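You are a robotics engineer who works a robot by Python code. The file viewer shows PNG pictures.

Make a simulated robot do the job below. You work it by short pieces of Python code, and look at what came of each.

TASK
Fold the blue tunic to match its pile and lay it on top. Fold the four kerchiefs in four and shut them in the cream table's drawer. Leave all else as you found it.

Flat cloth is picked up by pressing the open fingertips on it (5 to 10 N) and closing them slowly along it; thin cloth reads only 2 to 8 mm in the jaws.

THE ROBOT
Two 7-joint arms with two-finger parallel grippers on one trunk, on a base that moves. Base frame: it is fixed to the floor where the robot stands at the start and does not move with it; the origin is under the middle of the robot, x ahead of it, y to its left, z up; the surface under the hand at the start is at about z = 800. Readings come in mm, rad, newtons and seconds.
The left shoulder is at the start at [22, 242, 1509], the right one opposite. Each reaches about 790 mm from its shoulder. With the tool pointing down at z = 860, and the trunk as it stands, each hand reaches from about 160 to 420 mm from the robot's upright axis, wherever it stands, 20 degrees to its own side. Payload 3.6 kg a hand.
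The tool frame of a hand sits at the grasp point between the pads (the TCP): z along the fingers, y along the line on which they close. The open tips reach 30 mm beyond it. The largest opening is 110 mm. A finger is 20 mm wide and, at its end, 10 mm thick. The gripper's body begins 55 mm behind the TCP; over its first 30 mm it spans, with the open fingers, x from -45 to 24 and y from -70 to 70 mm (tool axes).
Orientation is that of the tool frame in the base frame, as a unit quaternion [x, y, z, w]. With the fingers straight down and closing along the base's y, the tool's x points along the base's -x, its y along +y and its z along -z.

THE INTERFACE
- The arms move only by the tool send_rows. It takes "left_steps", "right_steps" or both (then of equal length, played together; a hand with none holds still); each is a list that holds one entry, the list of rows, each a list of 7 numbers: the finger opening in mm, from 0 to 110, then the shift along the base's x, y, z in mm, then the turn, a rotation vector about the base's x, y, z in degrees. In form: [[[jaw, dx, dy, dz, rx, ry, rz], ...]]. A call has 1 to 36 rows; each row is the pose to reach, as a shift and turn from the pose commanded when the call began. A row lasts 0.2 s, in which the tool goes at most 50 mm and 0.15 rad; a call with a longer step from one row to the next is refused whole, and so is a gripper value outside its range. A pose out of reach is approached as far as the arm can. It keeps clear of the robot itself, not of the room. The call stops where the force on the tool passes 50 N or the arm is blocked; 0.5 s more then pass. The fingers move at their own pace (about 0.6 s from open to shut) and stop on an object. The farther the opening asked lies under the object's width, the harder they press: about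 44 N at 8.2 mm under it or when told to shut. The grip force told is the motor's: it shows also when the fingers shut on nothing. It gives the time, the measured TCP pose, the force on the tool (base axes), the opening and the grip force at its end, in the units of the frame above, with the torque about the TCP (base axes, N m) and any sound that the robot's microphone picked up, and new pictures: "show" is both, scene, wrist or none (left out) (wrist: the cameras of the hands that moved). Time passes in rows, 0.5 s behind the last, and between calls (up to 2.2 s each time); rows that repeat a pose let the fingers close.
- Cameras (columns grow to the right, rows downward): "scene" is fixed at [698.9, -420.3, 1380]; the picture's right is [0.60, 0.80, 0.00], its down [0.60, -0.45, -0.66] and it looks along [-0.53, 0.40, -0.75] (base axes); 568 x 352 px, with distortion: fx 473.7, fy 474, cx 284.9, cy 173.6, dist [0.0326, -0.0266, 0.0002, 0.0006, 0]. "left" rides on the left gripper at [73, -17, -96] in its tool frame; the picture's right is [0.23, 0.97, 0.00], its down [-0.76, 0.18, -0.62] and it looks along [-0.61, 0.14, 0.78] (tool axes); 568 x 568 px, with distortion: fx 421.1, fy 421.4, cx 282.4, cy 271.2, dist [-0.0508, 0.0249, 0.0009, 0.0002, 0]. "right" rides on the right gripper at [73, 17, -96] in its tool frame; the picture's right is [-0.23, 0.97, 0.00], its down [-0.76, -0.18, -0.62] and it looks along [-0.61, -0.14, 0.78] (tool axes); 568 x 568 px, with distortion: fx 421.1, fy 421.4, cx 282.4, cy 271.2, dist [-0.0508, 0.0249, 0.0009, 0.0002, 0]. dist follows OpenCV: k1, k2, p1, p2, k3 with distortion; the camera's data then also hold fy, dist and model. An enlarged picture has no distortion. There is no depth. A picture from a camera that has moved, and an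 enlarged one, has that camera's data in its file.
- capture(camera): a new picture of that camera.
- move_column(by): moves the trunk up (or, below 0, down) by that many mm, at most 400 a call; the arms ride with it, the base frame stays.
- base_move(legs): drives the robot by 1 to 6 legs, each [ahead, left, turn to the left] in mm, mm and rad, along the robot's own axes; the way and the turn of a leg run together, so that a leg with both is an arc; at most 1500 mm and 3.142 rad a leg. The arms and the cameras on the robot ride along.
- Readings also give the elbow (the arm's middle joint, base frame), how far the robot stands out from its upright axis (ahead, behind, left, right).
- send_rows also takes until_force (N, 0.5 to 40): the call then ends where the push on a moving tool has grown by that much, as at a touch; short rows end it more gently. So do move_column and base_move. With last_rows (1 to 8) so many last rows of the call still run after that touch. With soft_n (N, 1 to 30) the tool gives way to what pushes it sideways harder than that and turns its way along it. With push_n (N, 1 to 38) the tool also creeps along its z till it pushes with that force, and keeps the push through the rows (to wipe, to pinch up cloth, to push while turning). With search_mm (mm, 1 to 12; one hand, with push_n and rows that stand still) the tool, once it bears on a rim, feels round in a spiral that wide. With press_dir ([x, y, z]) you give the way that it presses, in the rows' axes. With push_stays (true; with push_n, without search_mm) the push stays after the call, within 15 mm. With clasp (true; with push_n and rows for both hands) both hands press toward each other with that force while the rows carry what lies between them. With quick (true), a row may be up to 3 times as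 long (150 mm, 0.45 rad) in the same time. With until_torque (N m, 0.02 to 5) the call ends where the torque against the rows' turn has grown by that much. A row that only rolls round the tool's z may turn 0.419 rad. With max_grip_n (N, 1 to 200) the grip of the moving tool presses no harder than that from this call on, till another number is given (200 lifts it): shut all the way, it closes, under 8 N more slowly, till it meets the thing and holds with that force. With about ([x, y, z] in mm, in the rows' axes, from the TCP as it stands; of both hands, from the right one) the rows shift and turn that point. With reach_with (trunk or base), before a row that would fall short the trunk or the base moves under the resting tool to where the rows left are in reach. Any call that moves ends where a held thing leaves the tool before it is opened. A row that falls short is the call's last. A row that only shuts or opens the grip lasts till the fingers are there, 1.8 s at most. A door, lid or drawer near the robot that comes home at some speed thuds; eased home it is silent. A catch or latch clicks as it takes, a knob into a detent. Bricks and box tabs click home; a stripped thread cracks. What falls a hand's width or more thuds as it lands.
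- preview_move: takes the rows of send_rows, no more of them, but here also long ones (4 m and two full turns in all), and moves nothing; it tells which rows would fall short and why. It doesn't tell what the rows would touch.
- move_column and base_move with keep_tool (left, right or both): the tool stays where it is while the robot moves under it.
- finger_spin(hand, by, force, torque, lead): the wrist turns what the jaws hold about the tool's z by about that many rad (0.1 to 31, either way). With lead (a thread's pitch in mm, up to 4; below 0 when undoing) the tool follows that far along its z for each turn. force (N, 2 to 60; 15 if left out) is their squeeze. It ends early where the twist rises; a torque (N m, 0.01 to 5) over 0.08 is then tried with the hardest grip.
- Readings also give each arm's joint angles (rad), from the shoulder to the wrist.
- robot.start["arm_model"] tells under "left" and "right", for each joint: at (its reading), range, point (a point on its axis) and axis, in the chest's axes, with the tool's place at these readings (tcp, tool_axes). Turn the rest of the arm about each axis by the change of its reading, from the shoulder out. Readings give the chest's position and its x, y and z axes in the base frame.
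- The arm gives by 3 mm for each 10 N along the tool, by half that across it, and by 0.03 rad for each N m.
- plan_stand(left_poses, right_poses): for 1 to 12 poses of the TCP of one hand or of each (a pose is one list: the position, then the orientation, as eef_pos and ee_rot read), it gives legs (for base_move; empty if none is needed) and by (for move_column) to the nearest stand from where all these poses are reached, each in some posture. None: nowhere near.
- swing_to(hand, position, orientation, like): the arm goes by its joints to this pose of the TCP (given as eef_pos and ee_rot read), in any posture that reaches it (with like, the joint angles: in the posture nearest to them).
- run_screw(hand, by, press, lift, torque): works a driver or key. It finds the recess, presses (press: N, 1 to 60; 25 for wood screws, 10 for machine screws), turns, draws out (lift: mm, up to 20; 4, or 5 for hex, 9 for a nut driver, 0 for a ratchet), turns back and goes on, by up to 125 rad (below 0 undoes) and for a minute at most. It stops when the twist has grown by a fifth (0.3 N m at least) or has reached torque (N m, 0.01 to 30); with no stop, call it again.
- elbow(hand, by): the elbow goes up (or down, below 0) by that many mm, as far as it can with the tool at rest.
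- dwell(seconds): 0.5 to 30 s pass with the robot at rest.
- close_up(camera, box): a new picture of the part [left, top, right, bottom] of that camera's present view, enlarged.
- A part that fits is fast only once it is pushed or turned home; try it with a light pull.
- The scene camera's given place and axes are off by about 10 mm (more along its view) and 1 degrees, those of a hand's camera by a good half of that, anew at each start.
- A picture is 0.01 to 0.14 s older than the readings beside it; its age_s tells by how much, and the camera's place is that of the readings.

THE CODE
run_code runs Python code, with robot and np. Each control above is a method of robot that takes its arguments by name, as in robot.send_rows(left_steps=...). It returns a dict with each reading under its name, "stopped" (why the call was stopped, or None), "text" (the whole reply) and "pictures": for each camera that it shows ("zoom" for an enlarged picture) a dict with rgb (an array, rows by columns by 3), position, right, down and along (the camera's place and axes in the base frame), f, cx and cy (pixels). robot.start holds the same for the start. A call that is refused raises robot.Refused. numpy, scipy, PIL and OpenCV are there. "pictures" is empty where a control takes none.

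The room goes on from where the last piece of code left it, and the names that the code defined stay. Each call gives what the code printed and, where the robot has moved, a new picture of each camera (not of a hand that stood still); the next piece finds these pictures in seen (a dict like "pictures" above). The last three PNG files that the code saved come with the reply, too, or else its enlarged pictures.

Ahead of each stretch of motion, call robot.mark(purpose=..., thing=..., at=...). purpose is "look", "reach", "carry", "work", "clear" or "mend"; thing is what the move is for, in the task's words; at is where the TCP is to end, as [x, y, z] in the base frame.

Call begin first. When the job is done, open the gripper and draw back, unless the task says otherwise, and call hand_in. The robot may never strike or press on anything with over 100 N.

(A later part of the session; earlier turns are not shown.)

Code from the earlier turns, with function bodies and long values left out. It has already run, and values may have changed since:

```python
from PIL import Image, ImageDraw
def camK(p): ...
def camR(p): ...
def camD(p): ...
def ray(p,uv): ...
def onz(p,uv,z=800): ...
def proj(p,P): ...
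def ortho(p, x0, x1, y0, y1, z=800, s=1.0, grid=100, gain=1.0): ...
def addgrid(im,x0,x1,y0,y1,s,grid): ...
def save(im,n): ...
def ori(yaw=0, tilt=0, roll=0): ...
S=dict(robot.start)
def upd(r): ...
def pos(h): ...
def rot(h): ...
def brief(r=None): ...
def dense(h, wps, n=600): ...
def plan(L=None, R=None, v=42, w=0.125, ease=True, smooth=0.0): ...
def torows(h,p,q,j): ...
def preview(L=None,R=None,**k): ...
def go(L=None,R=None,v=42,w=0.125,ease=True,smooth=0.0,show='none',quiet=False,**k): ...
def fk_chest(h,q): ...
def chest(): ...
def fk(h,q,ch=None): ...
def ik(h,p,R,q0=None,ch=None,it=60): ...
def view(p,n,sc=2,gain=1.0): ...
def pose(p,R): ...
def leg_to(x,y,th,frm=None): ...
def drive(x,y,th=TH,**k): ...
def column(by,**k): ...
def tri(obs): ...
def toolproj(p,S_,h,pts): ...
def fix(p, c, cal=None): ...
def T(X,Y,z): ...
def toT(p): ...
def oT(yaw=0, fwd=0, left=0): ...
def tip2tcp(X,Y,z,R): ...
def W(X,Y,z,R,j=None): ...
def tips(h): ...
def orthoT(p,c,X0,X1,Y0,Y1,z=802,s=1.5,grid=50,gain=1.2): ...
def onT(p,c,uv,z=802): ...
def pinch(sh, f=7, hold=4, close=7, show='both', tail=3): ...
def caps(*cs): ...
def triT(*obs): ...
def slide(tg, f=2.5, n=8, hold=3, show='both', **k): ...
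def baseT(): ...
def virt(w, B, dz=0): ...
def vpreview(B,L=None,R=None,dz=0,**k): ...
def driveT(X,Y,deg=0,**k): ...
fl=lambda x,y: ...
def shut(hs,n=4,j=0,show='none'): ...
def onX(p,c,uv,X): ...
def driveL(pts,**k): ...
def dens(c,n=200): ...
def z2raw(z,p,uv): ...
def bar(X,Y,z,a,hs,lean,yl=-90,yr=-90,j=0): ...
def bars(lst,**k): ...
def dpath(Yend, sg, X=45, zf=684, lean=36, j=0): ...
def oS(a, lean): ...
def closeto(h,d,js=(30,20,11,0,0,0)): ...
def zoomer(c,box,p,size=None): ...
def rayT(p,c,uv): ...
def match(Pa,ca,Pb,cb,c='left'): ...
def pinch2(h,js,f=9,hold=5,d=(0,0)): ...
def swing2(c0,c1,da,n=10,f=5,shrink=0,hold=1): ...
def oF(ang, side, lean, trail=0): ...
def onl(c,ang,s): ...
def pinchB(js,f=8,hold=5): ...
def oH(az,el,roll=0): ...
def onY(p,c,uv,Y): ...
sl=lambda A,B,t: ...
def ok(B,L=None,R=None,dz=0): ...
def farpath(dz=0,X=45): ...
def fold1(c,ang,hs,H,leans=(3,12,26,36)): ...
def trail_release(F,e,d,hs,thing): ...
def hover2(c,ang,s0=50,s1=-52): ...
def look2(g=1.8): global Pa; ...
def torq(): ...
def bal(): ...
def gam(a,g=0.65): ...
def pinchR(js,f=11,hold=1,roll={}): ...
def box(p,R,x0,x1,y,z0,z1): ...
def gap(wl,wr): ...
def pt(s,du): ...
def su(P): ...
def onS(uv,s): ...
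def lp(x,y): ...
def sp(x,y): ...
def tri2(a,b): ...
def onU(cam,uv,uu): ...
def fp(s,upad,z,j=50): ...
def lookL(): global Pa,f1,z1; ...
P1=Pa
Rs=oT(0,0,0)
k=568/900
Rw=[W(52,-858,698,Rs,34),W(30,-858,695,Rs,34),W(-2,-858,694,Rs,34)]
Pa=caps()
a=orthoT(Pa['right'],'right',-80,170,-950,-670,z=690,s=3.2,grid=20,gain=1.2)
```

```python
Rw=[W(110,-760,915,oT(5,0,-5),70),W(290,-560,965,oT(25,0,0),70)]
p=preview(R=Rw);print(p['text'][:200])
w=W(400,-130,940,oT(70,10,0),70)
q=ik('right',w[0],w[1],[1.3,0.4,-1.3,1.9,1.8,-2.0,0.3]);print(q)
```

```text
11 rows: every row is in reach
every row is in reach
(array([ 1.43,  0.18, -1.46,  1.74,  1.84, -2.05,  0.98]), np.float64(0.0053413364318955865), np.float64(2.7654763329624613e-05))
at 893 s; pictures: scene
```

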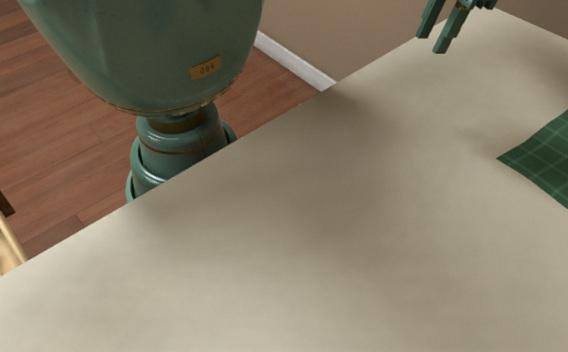

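```python
im=Pa['scene']['rgb'].astype(float);g=(im[...,1]>1.15*im[...,0])&(im[...,1]<130)
for x in(500,510,520,535,550,566):
    ys=np.where(g[100:225,x])[0]+100
    if len(ys): print(x,onT(Pa['scene'],'scene',(x,ys.min()-.5),801)[0][:2],onT(Pa['scene'],'scene',(x,ys.max()+.5),801)[0][:2])
for B in[(-45,100,0),(-35,130,0),(-35,100,8)]:
  for fw in(15,28):
    Lw=[W(500,390,860,oT(-90,fw,0),0),W(515,390,803,oT(-90,fw,0),0)]
    p=vpreview(B,L=Lw);print(B,fw,p['text'][:230])
```

```text
500 [487.  179.6] [493.6 169.4]
510 [491.5 202.9] [512.2 169.7]
520 [494.7 228.8] [530.3 170. ]
535 [497.  273.2] [557.9 168.5]
550 [497.9 322.1] [586.4 163.3]
566 [501.6 372.2] [615.7 157.6]
7 rows: every row is in reach
(-45, 100, 0) 15 every row is in reach
8 rows: every row is in reach
(-45, 100, 0) 28 every row is in reach
7 rows: every row is in reach
(-35, 130, 0) 15 every row is in reach
8 rows: every row is in reach
(-35, 130, 0) 28 every row is in reach
8 rows: every row is in reach
(-35, 100, 8) 15 every row is in reach
8 rows: every row is in reach
(-35, 100, 8) 28 every row is in reach
at 893 s; pictures: scene
```

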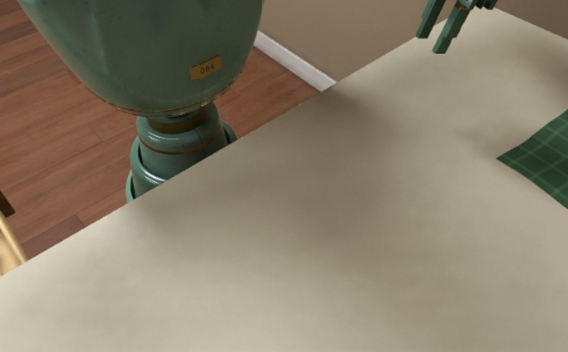

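```python
robot.mark(purpose='reach',thing='green kerchief',at=[float(x) for x in T(513,215,830)])
r=go(R=Rw,v=44,smooth=0.8,quiet=True)
w=W(420,-90,935,oT(75,14,0),0)
q=ik('right',w[0],w[1],[1.3,0.4,-1.3,1.9,1.8,-2.0,0.3]);print(q)
r=upd(robot.swing_to(hand='right',position=[float(x) for x in w[0]],orientation=[float(x) for x in w[1].as_quat()],like=[float(x) for x in q[0]]));brief(r)
r=driveT(-45,100,0);print(baseT(),tips('left'),tips('right'))
Pa=caps()
```

```text
(array([ 1.41,  0.05, -1.45,  1.6 ,  1.72, -2.04,  0.86]), np.float64(0.004710925222323359), np.float64(5.89701924600503e-06))
t 900.1 stopped: None
  left [329.0, 148.7, 998.6] zxy [-104.6   -0.2  -14.2] open 34.8 F [0.5, -0.2, 0.2] q [1.03, 1.168, -0.892, 2.143, 2.251, -1.972, -0.337]
  right [417.4, -65.6, 964.4] zxy [ 78.  -13.3  -3.7] open 70.2 F [-0.4, -0.4, -0.2] q [1.433, 0.052, -1.478, 1.599, 1.733, -2.007, 0.855]
  base [-36.6, -146.9, 0.052] chest [11.1, -145.4, 1214.0] col [-327.0, 436.0]
t 902.6 stopped: None
  left [310.4, 398.3, 998.6] zxy [-104.    -0.2  -14.3] open 34.8 F [0.5, -0.2, 0.0] q [1.03, 1.169, -0.892, 2.143, 2.251, -1.972, -0.335]
  right [401.4, 185.1, 964.6] zxy [ 78.6 -13.4  -3.7] open 70.2 F [-0.2, -0.6, 0.4] q [1.431, 0.052, -1.478, 1.599, 1.733, -2.005, 0.855]
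  base [-51.5, 99.5, 0.058] chest [-4.4, 101.7, 1213.8] col [-327.0, 436.0]
[-45.5  102.4   -0.08] [331.2 372.2 969.5] [418.9 161.1 935.5]
at 903 s; pictures: scene, right, left
```

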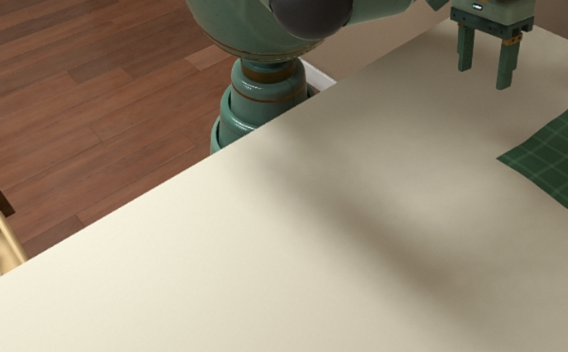

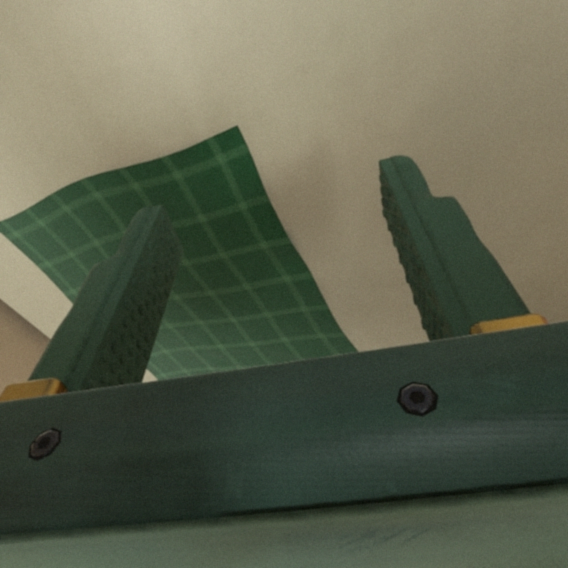

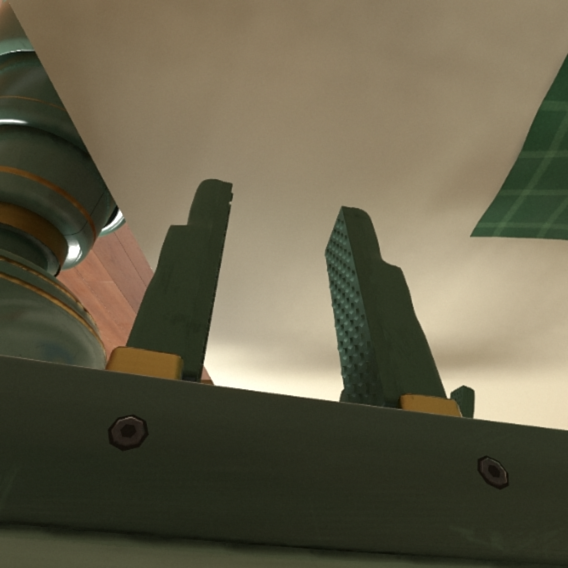

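```python
a=orthoT(Pa['right'],'right',440,820,120,500,z=801,s=2.4,grid=20,gain=1.8)
b=orthoT(Pa['left'],'left',440,820,120,500,z=801,s=2.4,grid=20,gain=1.8)
Image.fromarray(np.hstack([a,b])).save('o.png')
print(onT(Pa['right'],'right',(237,126),801),onT(Pa['right'],'right',(0,222),801),onT(Pa['left'],'left',(470,236),801))
Lw=[W(490,395,880,oT(-92,18,0),10),W(526,398,812,oT(-90,20,0),0)]
Rw=[W(490,205,870,oT(84,18,0),10),W(513,215,812,oT(88,20,0),0)]
p=preview(L=Lw+[W(310,335,806,oT(-90,20,0),0)],R=Rw+[W(310,152,806,oT(88,20,0),0)]);print(p['text'][:300])
```

```text
[[486.3 169.2 801. ]] [[754.1 159.7 801. ]] [[481.5 178.9 801. ]]
13 rows: every row is in reach
every row is in reach
at 903 s; pictures: scene, o.png
```

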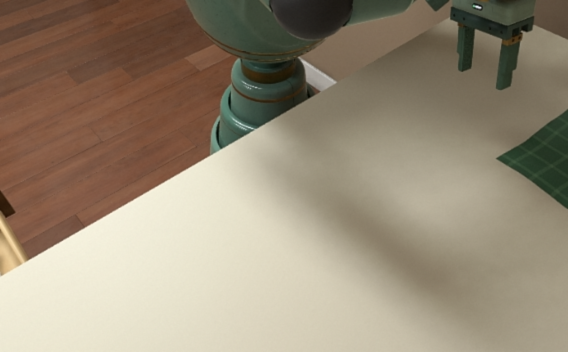

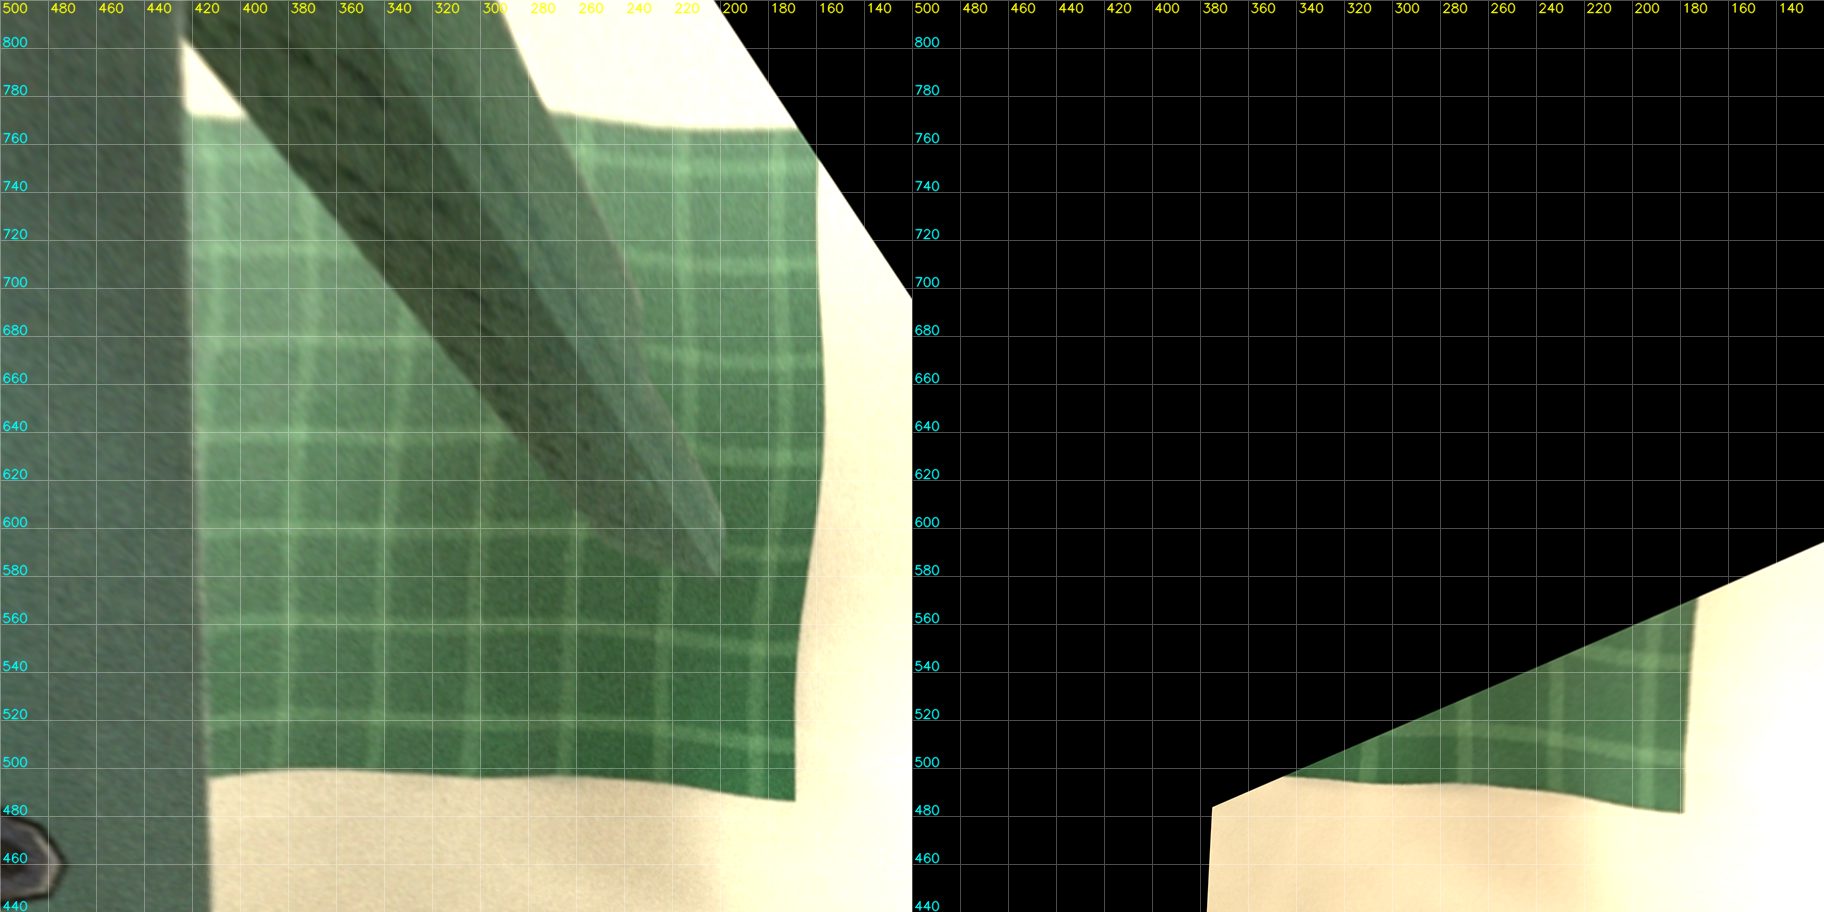

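```python
r=go(L=Lw,R=Rw,v=38,smooth=0.6,quiet=True)
robot.mark(purpose='carry',thing='green kerchief',at=[float(x) for x in T(305,150,830)])
r=slide({'left':(-218,-62,0,None),'right':(-212,-62,0,None)},f=2.5,n=12,hold=4,press_dir=[0,0,-1])
```

```text
t 908.3 stopped: None
  left [277.1, 352.6, 832.5] zxy [-86.4  20.1   0.1] open 0.0 F [1.7, 0.1, 4.6] q [0.468, 0.991, -1.033, 2.327, 0.96, -1.705, 0.133]
  right [281.6, 168.8, 832.7] zxy [ 91.3 -20.1  -0.7] open 0.0 F [2.7, 0.3, 3.6] q [1.073, 0.073, -1.709, 1.847, 1.274, -2.047, 0.951]
  base [-51.5, 99.5, 0.058] chest [-4.7, 100.7, 1213.9] col [-327.0, 436.0]
  | left joints allow a turn about the tool's z of: [3.316, -3.84]
  | right joints allow a turn about the tool's z of: [2.618, -4.014]
  tips [[307.8, 335.6, 804.3], [301.4, 151.8, 804.5]]
at 908 s; pictures: scene, right, left
```

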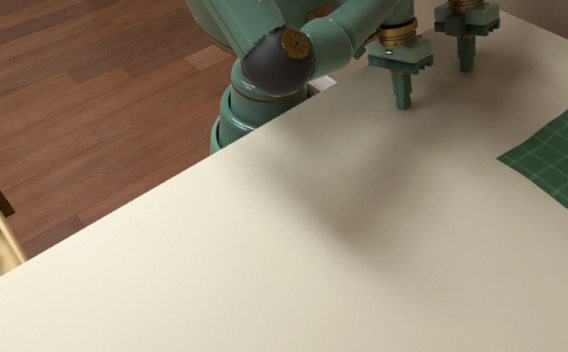

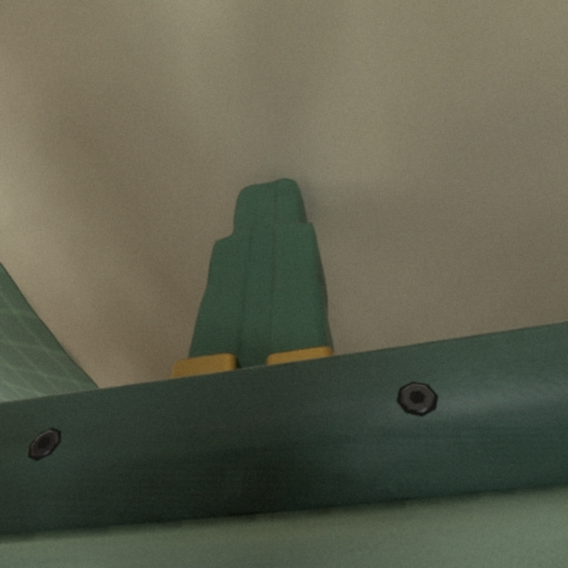

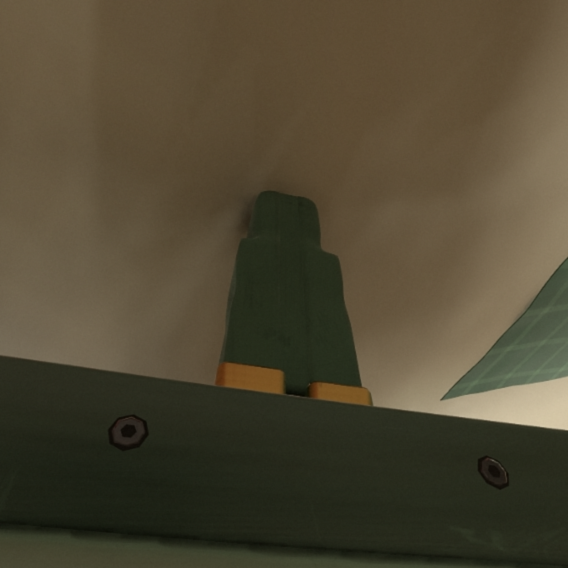

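```python
for fw in(0,6,12):
    Lw=[W(330,342,825,oT(-90,16,0),0),W(490,388,828,oT(-90,fw+2,0),0),W(528,398,806,oT(-90,fw,0),0)]
    Rw=[W(325,158,825,oT(88,16,0),0),W(480,205,828,oT(88,fw+2,0),0),W(518,215,806,oT(88,fw,0),0)]
    p=preview(L=Lw,R=Rw);print(fw,p['text'][:300])
    if 'every row' in p['text']: break
robot.mark(purpose='mend',thing='green kerchief',at=[float(x) for x in T(518,215,832)])
r=go(L=Lw,R=Rw,v=36,smooth=0.6,quiet=True)
r=pinchB([0,0],f=4,hold=3);torq()
```

```text
8 rows: right hand would fall short: row 7, 8 (row 7: joint 2 at its end (1 is at the shoulder); short by 19.0 mm and 0.017 rad; the last pose is in reach with the trunk moved by -200.0 mm; with reach_with the robot looks for a place from which the rows are in reach)
0 right hand would fall short: row 7, 8 (row 7: joint 2 at its end (1 is at the shoulder); short by 19.0 mm and 0.017 rad; the last pose is in reach with the trunk moved by -200.0 mm; with reach_with the robot looks for a place from which the rows are in reach)
7 rows: right hand would fall short: row 7 (row 7: joint 2 at its end (1 is at the shoulder); short by 22.0 mm and 0.017 rad; the last pose is in reach with the trunk moved by -150.0 mm; with reach_with the robot looks for a place from which the rows are in reach)
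6 right hand would fall short: row 7 (row 7: joint 2 at its end (1 is at the shoulder); short by 22.0 mm and 0.017 rad; the last pose is in reach with the trunk moved by -150.0 mm; with reach_with the robot looks for a place from which the rows are in reach)
7 rows: right hand would fall short: row 7 (row 7: joint 2 at its end (1 is at the shoulder); short by 6.0 mm and 0.0 rad; the last pose is in reach with the trunk moved by -100.0 mm; with reach_with the robot looks for a place from which the rows are in reach)
12 right hand would fall short: row 7 (row 7: joint 2 at its end (1 is at the shoulder); short by 6.0 mm and 0.0 rad; the last pose is in reach with the trunk moved by -100.0 mm; with reach_with the robot looks for a place from which the rows are in reach)
left 0.0 33.8 [-0.4, -0.3, 3.7] [528.  397.9 803.9] None
right 0.0 34.7 [-0.6, -0.1, 4.3] [510.8 212.9 803.7] None
left F [-0.4 -0.3  3.7] Ttool [0.11 0.11 0.  ] [528.  397.9 803.9] 0.0
right F [-0.6 -0.1  4.3] Ttool [ 0.04 -0.06 -0.01] [510.8 212.9 803.7] 0.0
at 912 s; pictures: scene, right, left
```

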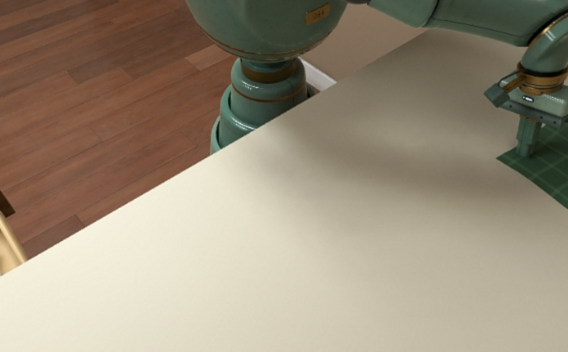

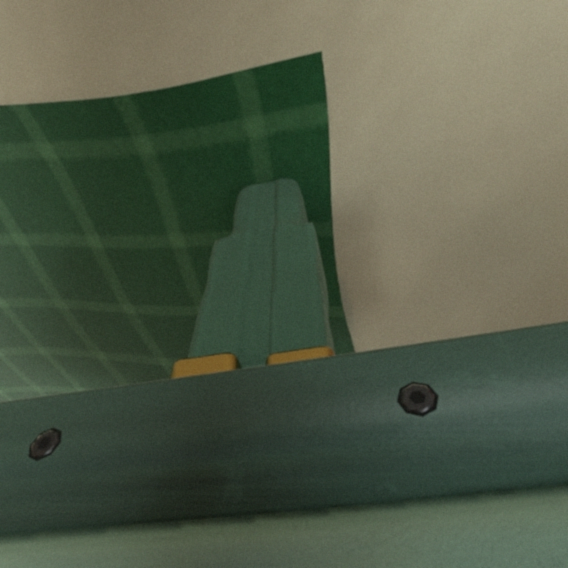

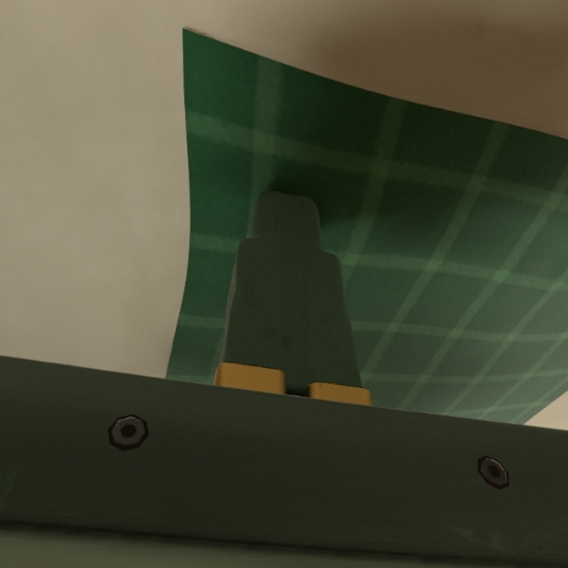

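```python
robot.mark(purpose='carry',thing='green kerchief',at=[float(x) for x in T(300,150,833)])
r=slide({'left':(-46,-13,0,None),'right':(-44,-13,0,None)},f=4,n=4,hold=1,press_dir=[0,0,-1])
im=r['pictures']['scene']['rgb'].astype(float);g=(im[...,1]>1.25*im[...,0])&(im[...,1]<90)
print(np.where(g[140:175].any(0))[0][:5])
```

```text
t 913.4 stopped: None
  left [452.2, 412.8, 833.2] zxy [-86.7  11.9  -0.1] open 0.0 F [1.8, -0.2, 4.2] q [0.836, 0.749, -0.932, 1.593, 1.361, -1.667, -0.415]
  right [448.6, 226.4, 833.8] zxy [ 91.2 -12.6  -0.6] open 0.0 F [0.3, 0.1, 4.2] q [1.269, -0.185, -1.616, 0.974, 1.44, -1.543, 0.178]
  base [-51.5, 99.6, 0.058] chest [-5.2, 100.8, 1214.9] col [-327.0, 436.0]
  | left joints allow a turn about the tool's z of: [2.618, -3.491]
  | right joints allow a turn about the tool's z of: [2.793, -3.142]
  tips [[482.1, 385.2, 803.8], [467.8, 199.5, 804.5]]
[217 218 219 220 221]
at 913 s; pictures: scene, right, left
```

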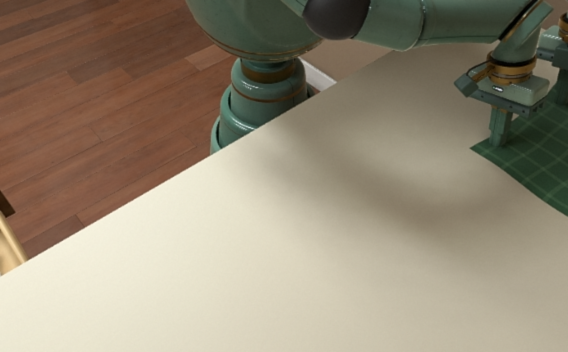

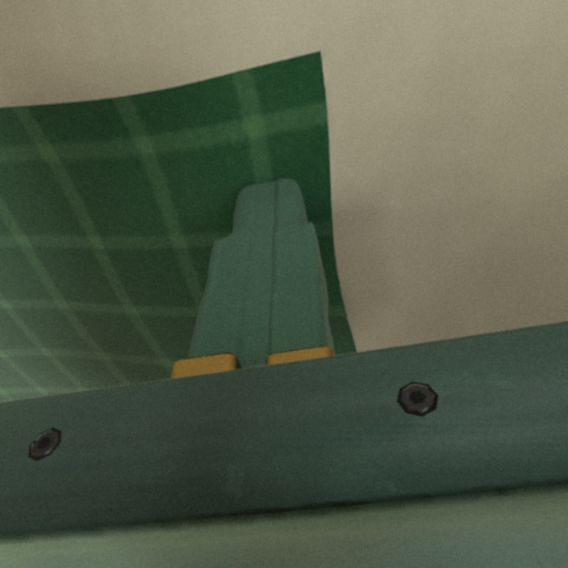

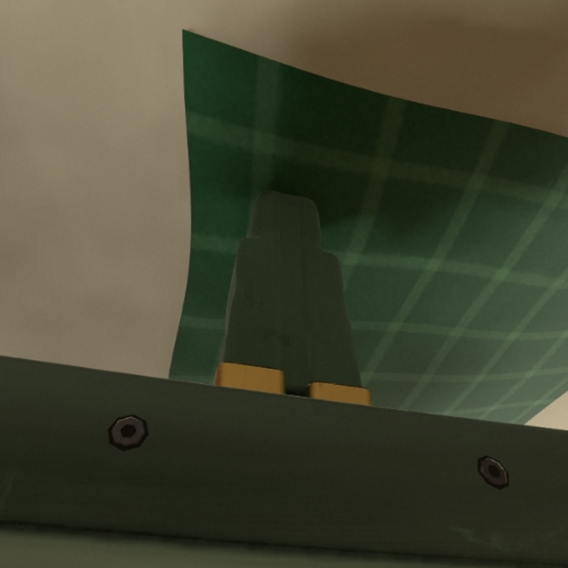

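```python
r=slide({'left':(-183,-62,0,None),'right':(-177,-62,0,None)},f=4,n=10,hold=1,press_dir=[0,0,-1],show='none')
robot.mark(purpose='reach',thing='green kerchief',at=[float(x) for x in T(405,110,833)])
Lw=[W(303,325,830,oT(-90,10,0),4),W(360,345,875,oT(-90,4,0),30),W(405,355,880,oT(-90,0,0),36)]
Rw=[W(295,137,830,oT(88,10,0),4),W(355,115,875,oT(89,4,0),30),W(402,108,880,oT(90,0,0),36)]
p=preview(L=Lw,R=Rw);print(p['text'][:300])
r=go(L=Lw,R=Rw,v=32,smooth=0.6,quiet=True)
Pa=caps()
a=orthoT(Pa['left'],'left',230,590,50,410,z=801,s=2.5,grid=20,gain=2.2)
b=orthoT(Pa['right'],'right',230,590,50,410,z=801,s=2.5,grid=20,gain=2.2)
Image.fromarray(np.hstack([a,b])).save('o.png')
Image.fromarray(orthoT(Pa['scene'],'scene',230,590,50,410,z=801,s=2.5,grid=20,gain=2.0)).save('o2.png')
```

```text
t 916.0 stopped: None
  left [273.6, 339.8, 833.6] zxy [-86.6  12.1   0. ] open 0.0 F [1.6, 0.0, 4.3] q [0.567, 0.935, -1.068, 2.281, 1.196, -1.829, 0.171]
  right [275.8, 154.3, 834.0] zxy [ 91.2 -12.3  -0.8] open 0.0 F [0.8, -0.6, 4.6] q [1.239, 0.101, -1.812, 1.866, 1.419, -1.827, 0.916]
  base [-51.5, 99.6, 0.058] chest [-5.2, 100.7, 1214.9] col [-327.0, 436.0]
  | left joints allow a turn about the tool's z of: [3.316, -3.665]
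  | right joints allow a turn about the tool's z of: [2.094, -3.84]
  tips [[299.6, 323.0, 804.3], [290.8, 137.8, 804.7]]
5 rows: every row is in reach
every row is in reach
at 918 s; pictures: scene, right, left, o.png, o2.png
```

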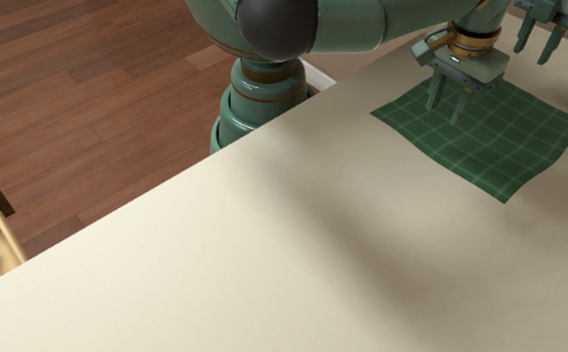

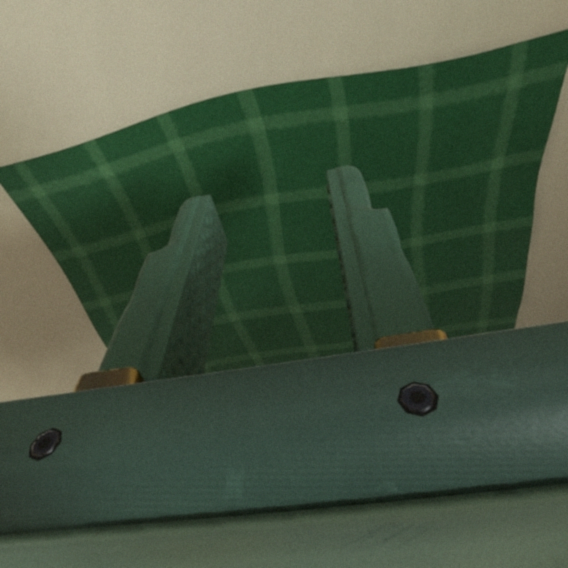

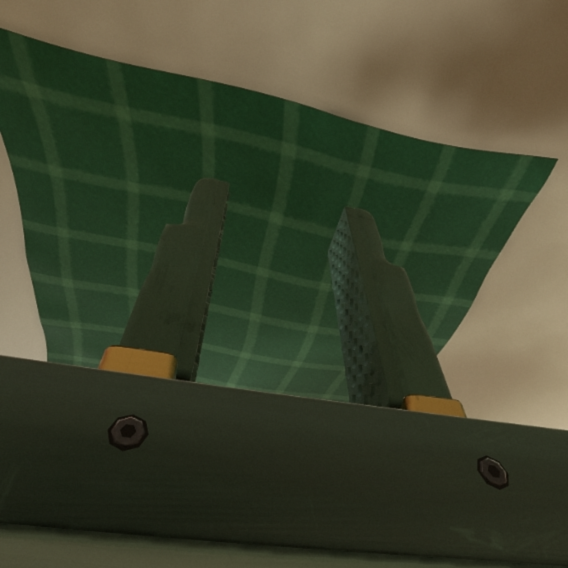

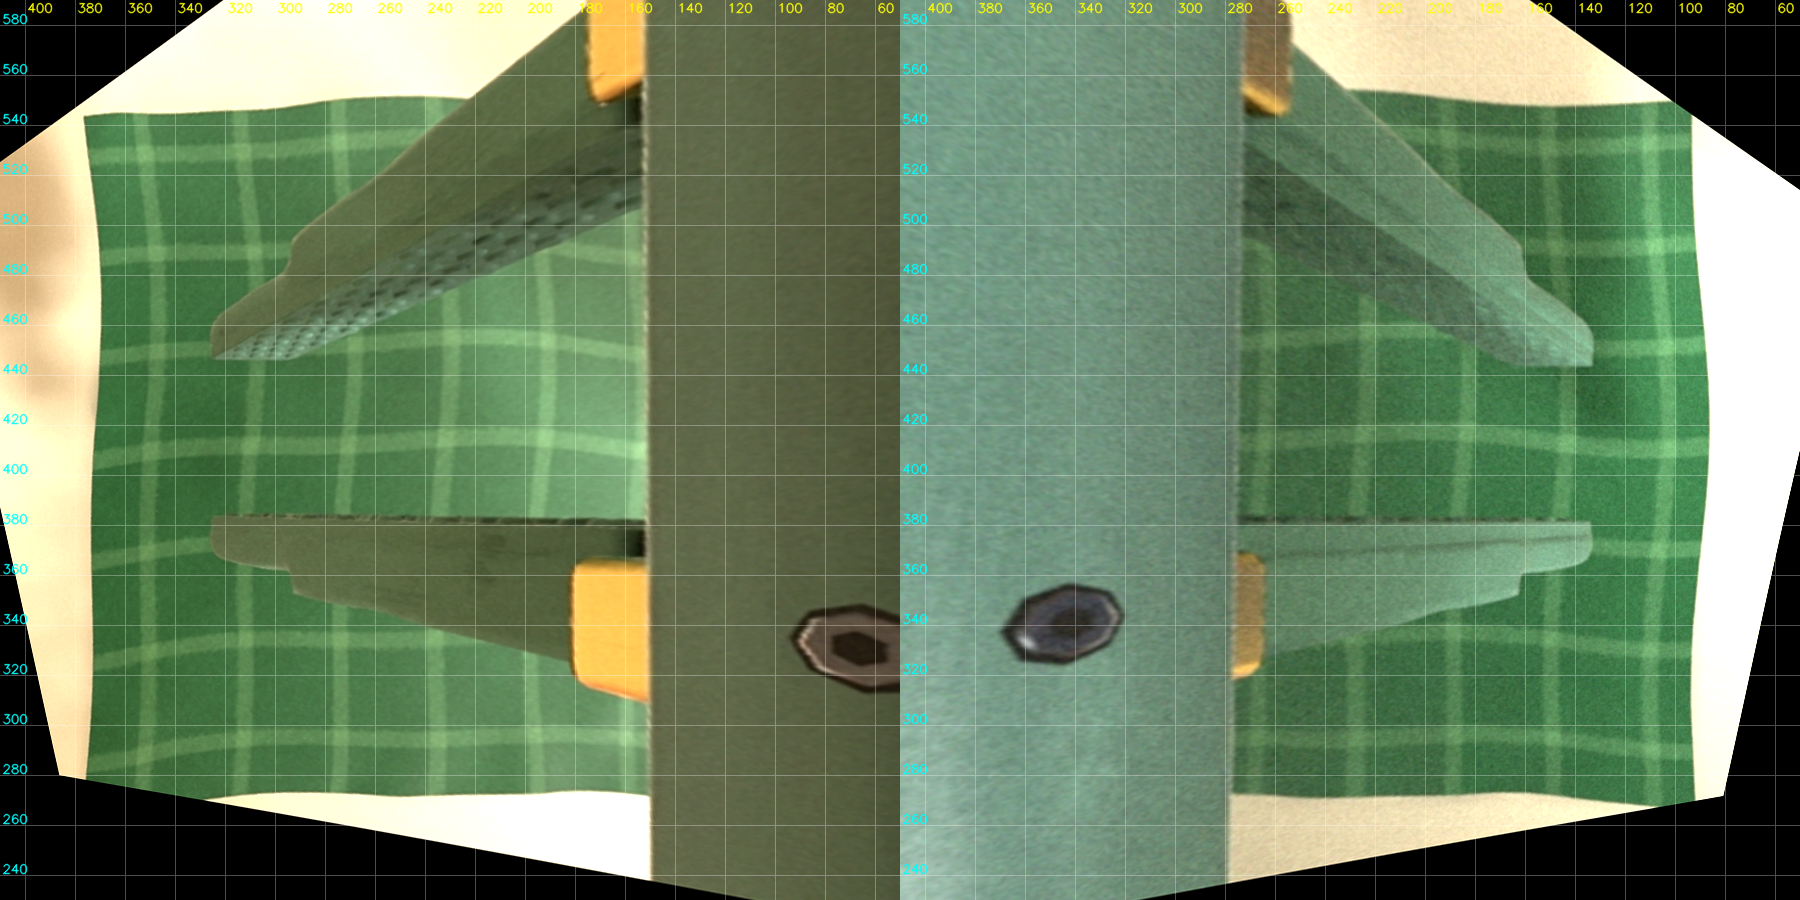

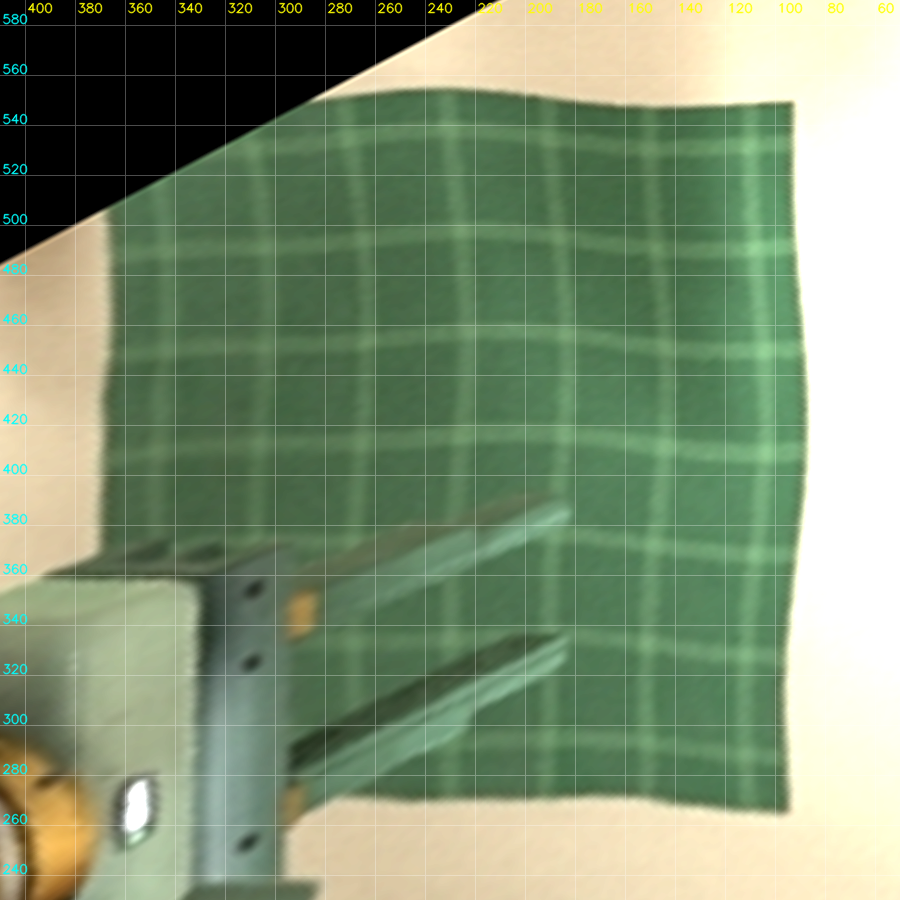

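```python
r=go(L=[W(406,353,809,oT(-90+0.5,0,0),36)],R=[W(408,107,809,oT(90+0.5,0,0),36)],v=24,quiet=True)
T0={h:np.array(S[h+'_wrist_torque']) for h in('left','right')};F0={h:np.array(S[h+'_wrist_force']) for h in('left','right')}
robot.mark(purpose='work',thing='green kerchief',at=[float(x) for x in T(408,107,833)])
r=pinchB([36,36],f=7,hold=4);bal()
Pa=caps()
a=orthoT(Pa['left'],'left',356,456,300,400,z=801,s=7,grid=10,gain=2.6)
b=orthoT(Pa['right'],'right',358,458,60,160,z=801,s=7,grid=10,gain=2.6)
Image.fromarray(np.hstack([a,b])).save('o.png')
```

```text
left 36.2 0.0 [0.0, 0.0, 6.7] [405.9 352.8 802. ] None
right 36.0 0.0 [0.3, -0.7, 9.1] [407.5 107.1 802.8] None
left F [ 0.3 -0.4 -6.6] T [0.06 0.01 0.02] load at y = -6.9 [405.9 352.8 802. ]
right F [-0.  -0.6 -8.5] T [-0.09  0.14 -0.01] load at y = 12.9 [407.5 107.1 802.8]
at 921 s; pictures: scene, right, left, o.png
```

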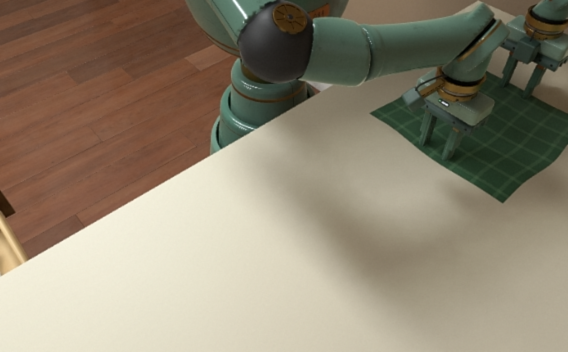

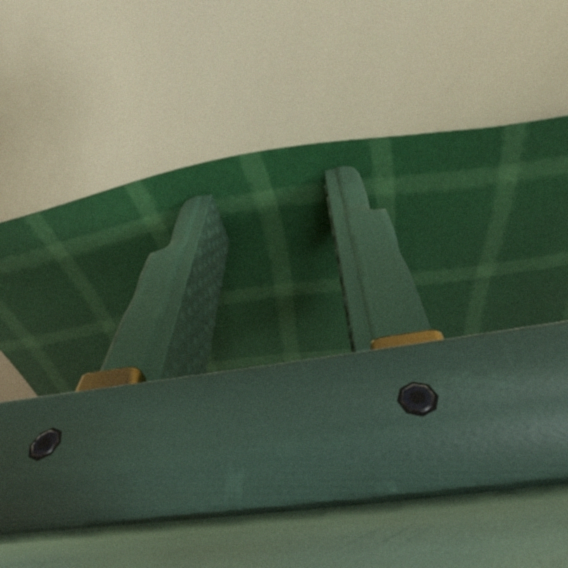

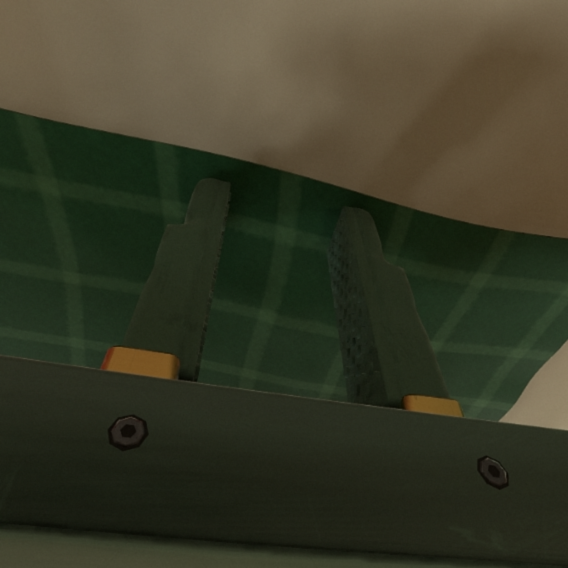

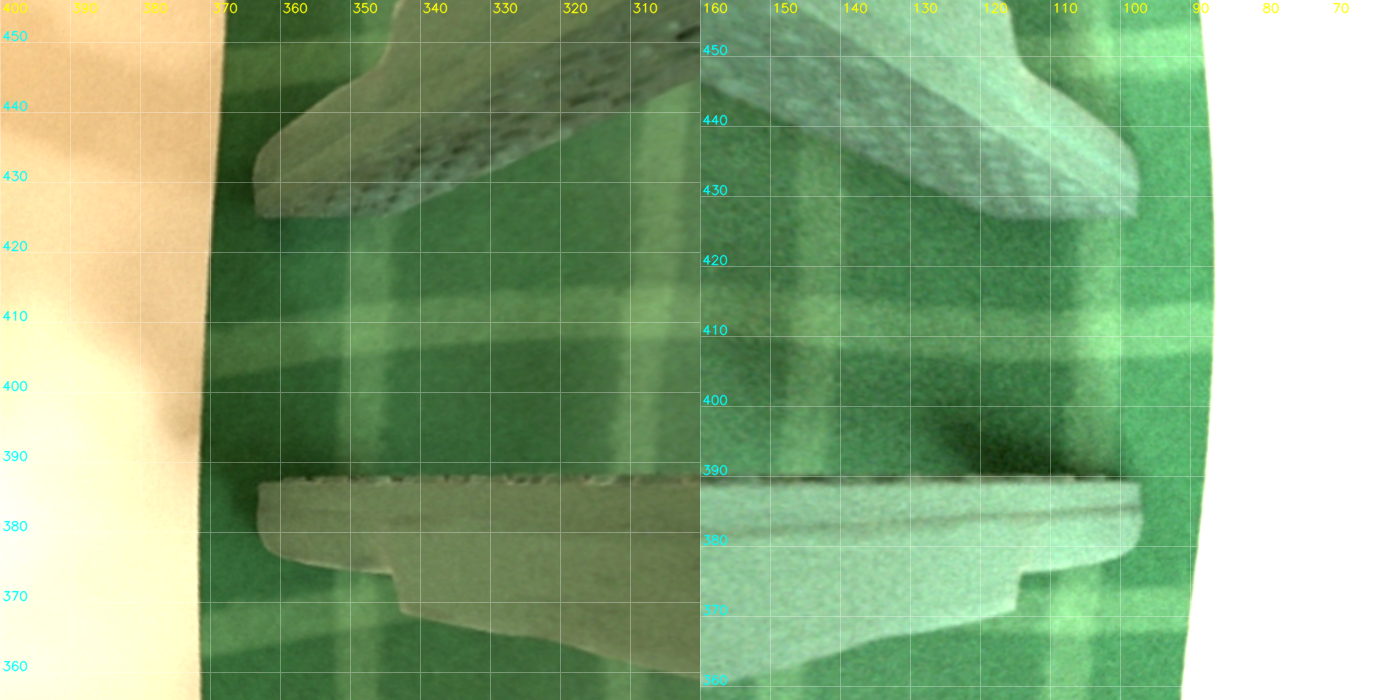

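```python
r=pinchR([30,24,18,12,6,0,0,0],f=7,hold=2,roll={'left':0.1,'right':-0.2})
Pa=caps()
zl,flz=zoomer('left',[160,60,420,320],Pa['left'],(700,700));zr,fr=zoomer('right',[140,50,400,310],Pa['right'],(700,700))
Image.fromarray(np.hstack([np.array(Image.fromarray(np.clip(z['rgb']*2.4,0,255).astype(np.uint8)).resize((700,700),Image.LANCZOS)) for z in(zl,zr)])).save('ab.png')
Image.fromarray(orthoT(Pa['scene'],'scene',230,590,50,410,z=801,s=2.5,grid=20,gain=2.0)).save('o2.png')
```

```text
left 2.0 44.4 [-0.3, -0.5, 5.3] [405.9 352.9 802. ] None
right 2.0 42.3 [-0.9, -2.0, 9.2] [407.3 107.3 802.8] None
at 924 s; pictures: scene, right, left, ab.png, o2.png
```

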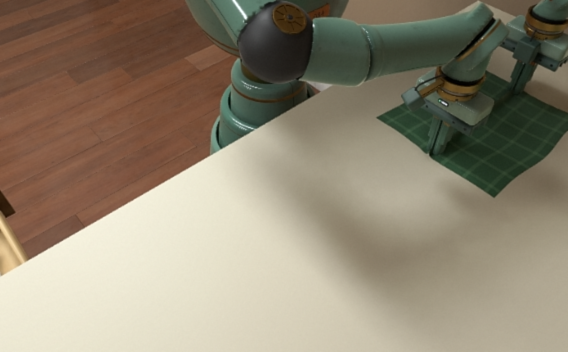

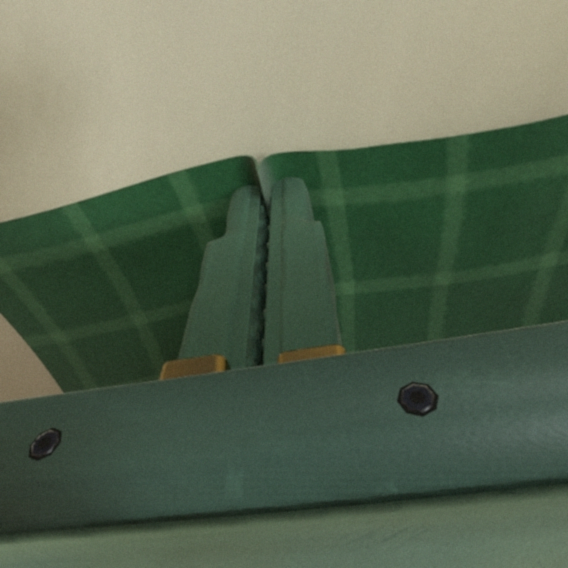

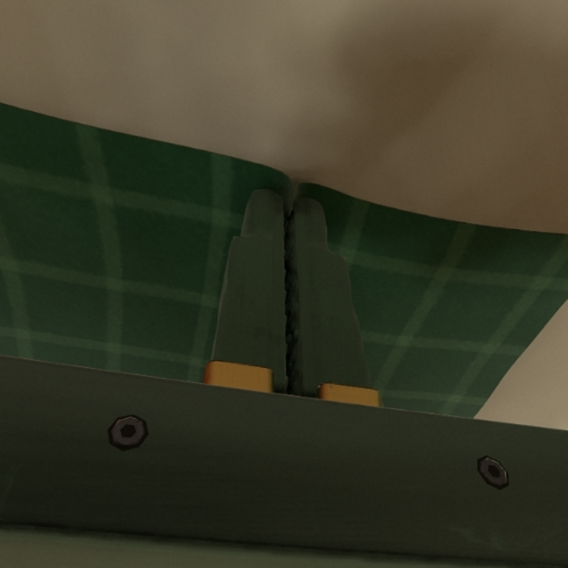

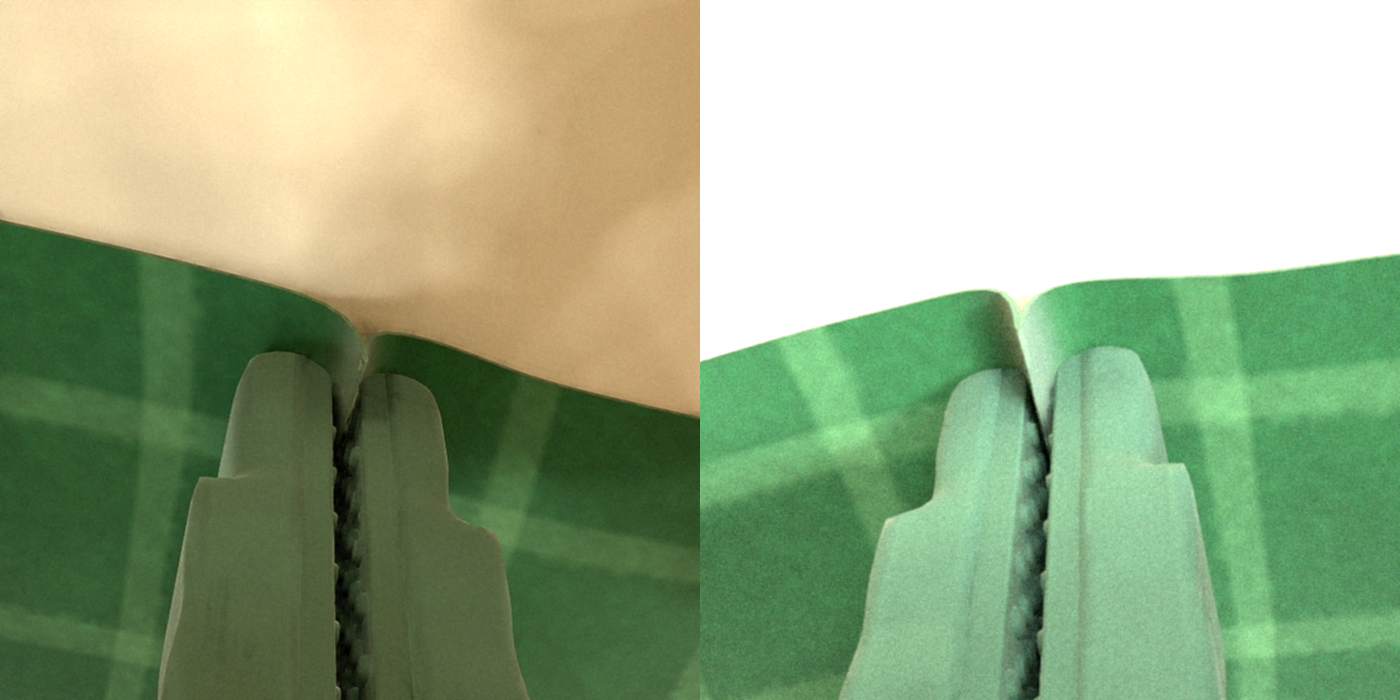

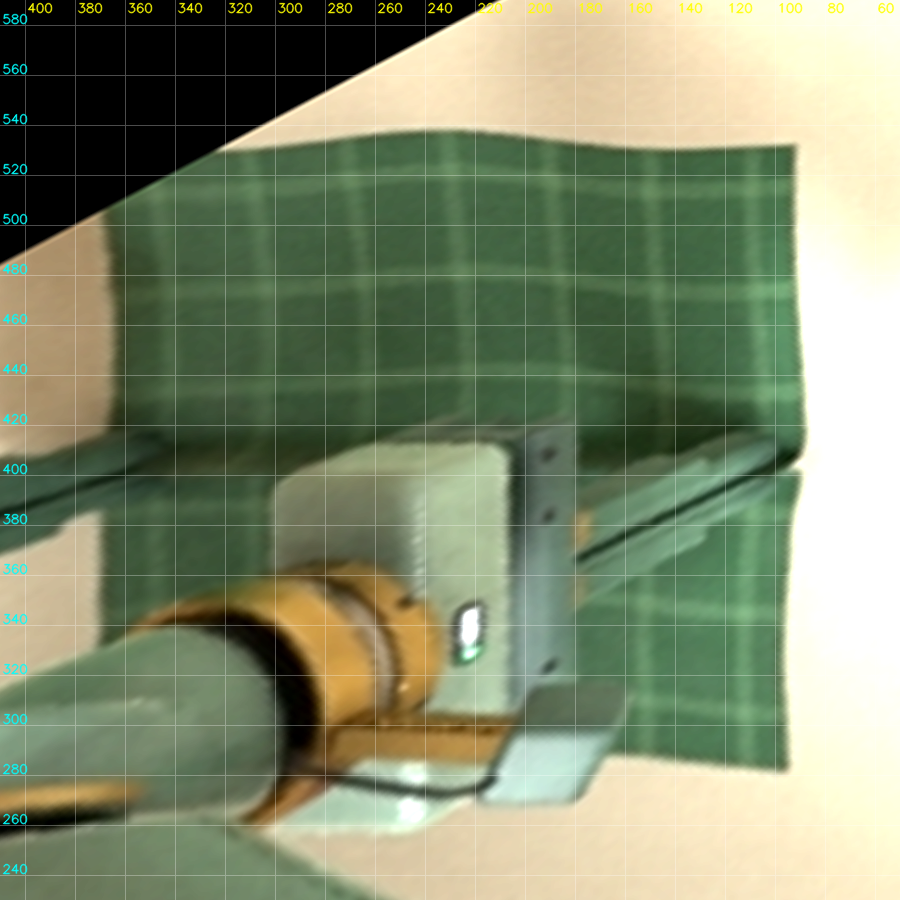

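```python
hs=122.5
robot.mark(purpose='work',thing='green kerchief',at=[float(x) for x in T(408,107,985)])
L2,R2=bars([(406.7,230,830,0.4,hs,0),(406,230,900,0.4,hs,0),(405,230,955,0.4,hs,0)],yr=90)
r=go(L=L2,R=R2,v=20,quiet=True);torq()
robot.mark(purpose='carry',thing='green kerchief',at=[float(x) for x in T(415,-135,985)])
r=driveT(-40,-140,0)
Pa=caps()
st,F,e,d=fold1((415,-150),58,hs,140);print(st,F)
zs,fs=zoomer('scene',[290,20,530,200],Pa['scene'],None);h_,w_=zs['rgb'].shape[:2]
Image.fromarray(np.clip(zs['rgb']*2.0,0,255).astype(np.uint8)).resize((2*w_,2*h_),Image.LANCZOS).save('zs.png')
```

```text
left F [ 0.5 -0.3 -0.1] Ttool [0.09 0.06 0.01] [404.  352.6 952.1] 1.7
right F [-0.1  0.   0.6] Ttool [ 0.04 -0.01  0.  ] [406.4 107.1 952.3] 2.0
t 928.7 stopped: None
  left [403.0, 136.0, 981.5] zxy [-85.9   0.1  -0.2] open 1.7 F [0.3, -0.3, 0.0] q [1.19, 0.88, -1.058, 1.948, 2.11, -2.227, 0.187]
  right [420.2, -109.0, 981.7] zxy [93.8  0.   0. ] open 2.0 F [-0.6, -0.4, 0.1] q [1.569, 0.201, -1.543, 1.609, 2.068, -1.922, 0.457]
  base [-28.8, -143.8, 0.069] chest [16.6, -140.4, 1214.0] col [-327.0, 436.0]
(np.float64(455.27386408172356), np.float64(-85.54834469211163), 944, 58, 122.5, 0) [(np.float64(449.97467143939156), np.float64(-94.02882565367588), 924, 58, 122.5, 3), (np.float64(421.35903117079846), np.float64(-139.8234228461229), 864, 58, 122.5, 12), (np.float64(399.63234133723705), np.float64(-174.59339478853636), 827, 58, 122.5, 26), (np.float64(387.44419825987336), np.float64(-194.09850100013415), 814, 58, 122.5, 36)]
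at 929 s; pictures: scene, right, left, zs.png
```

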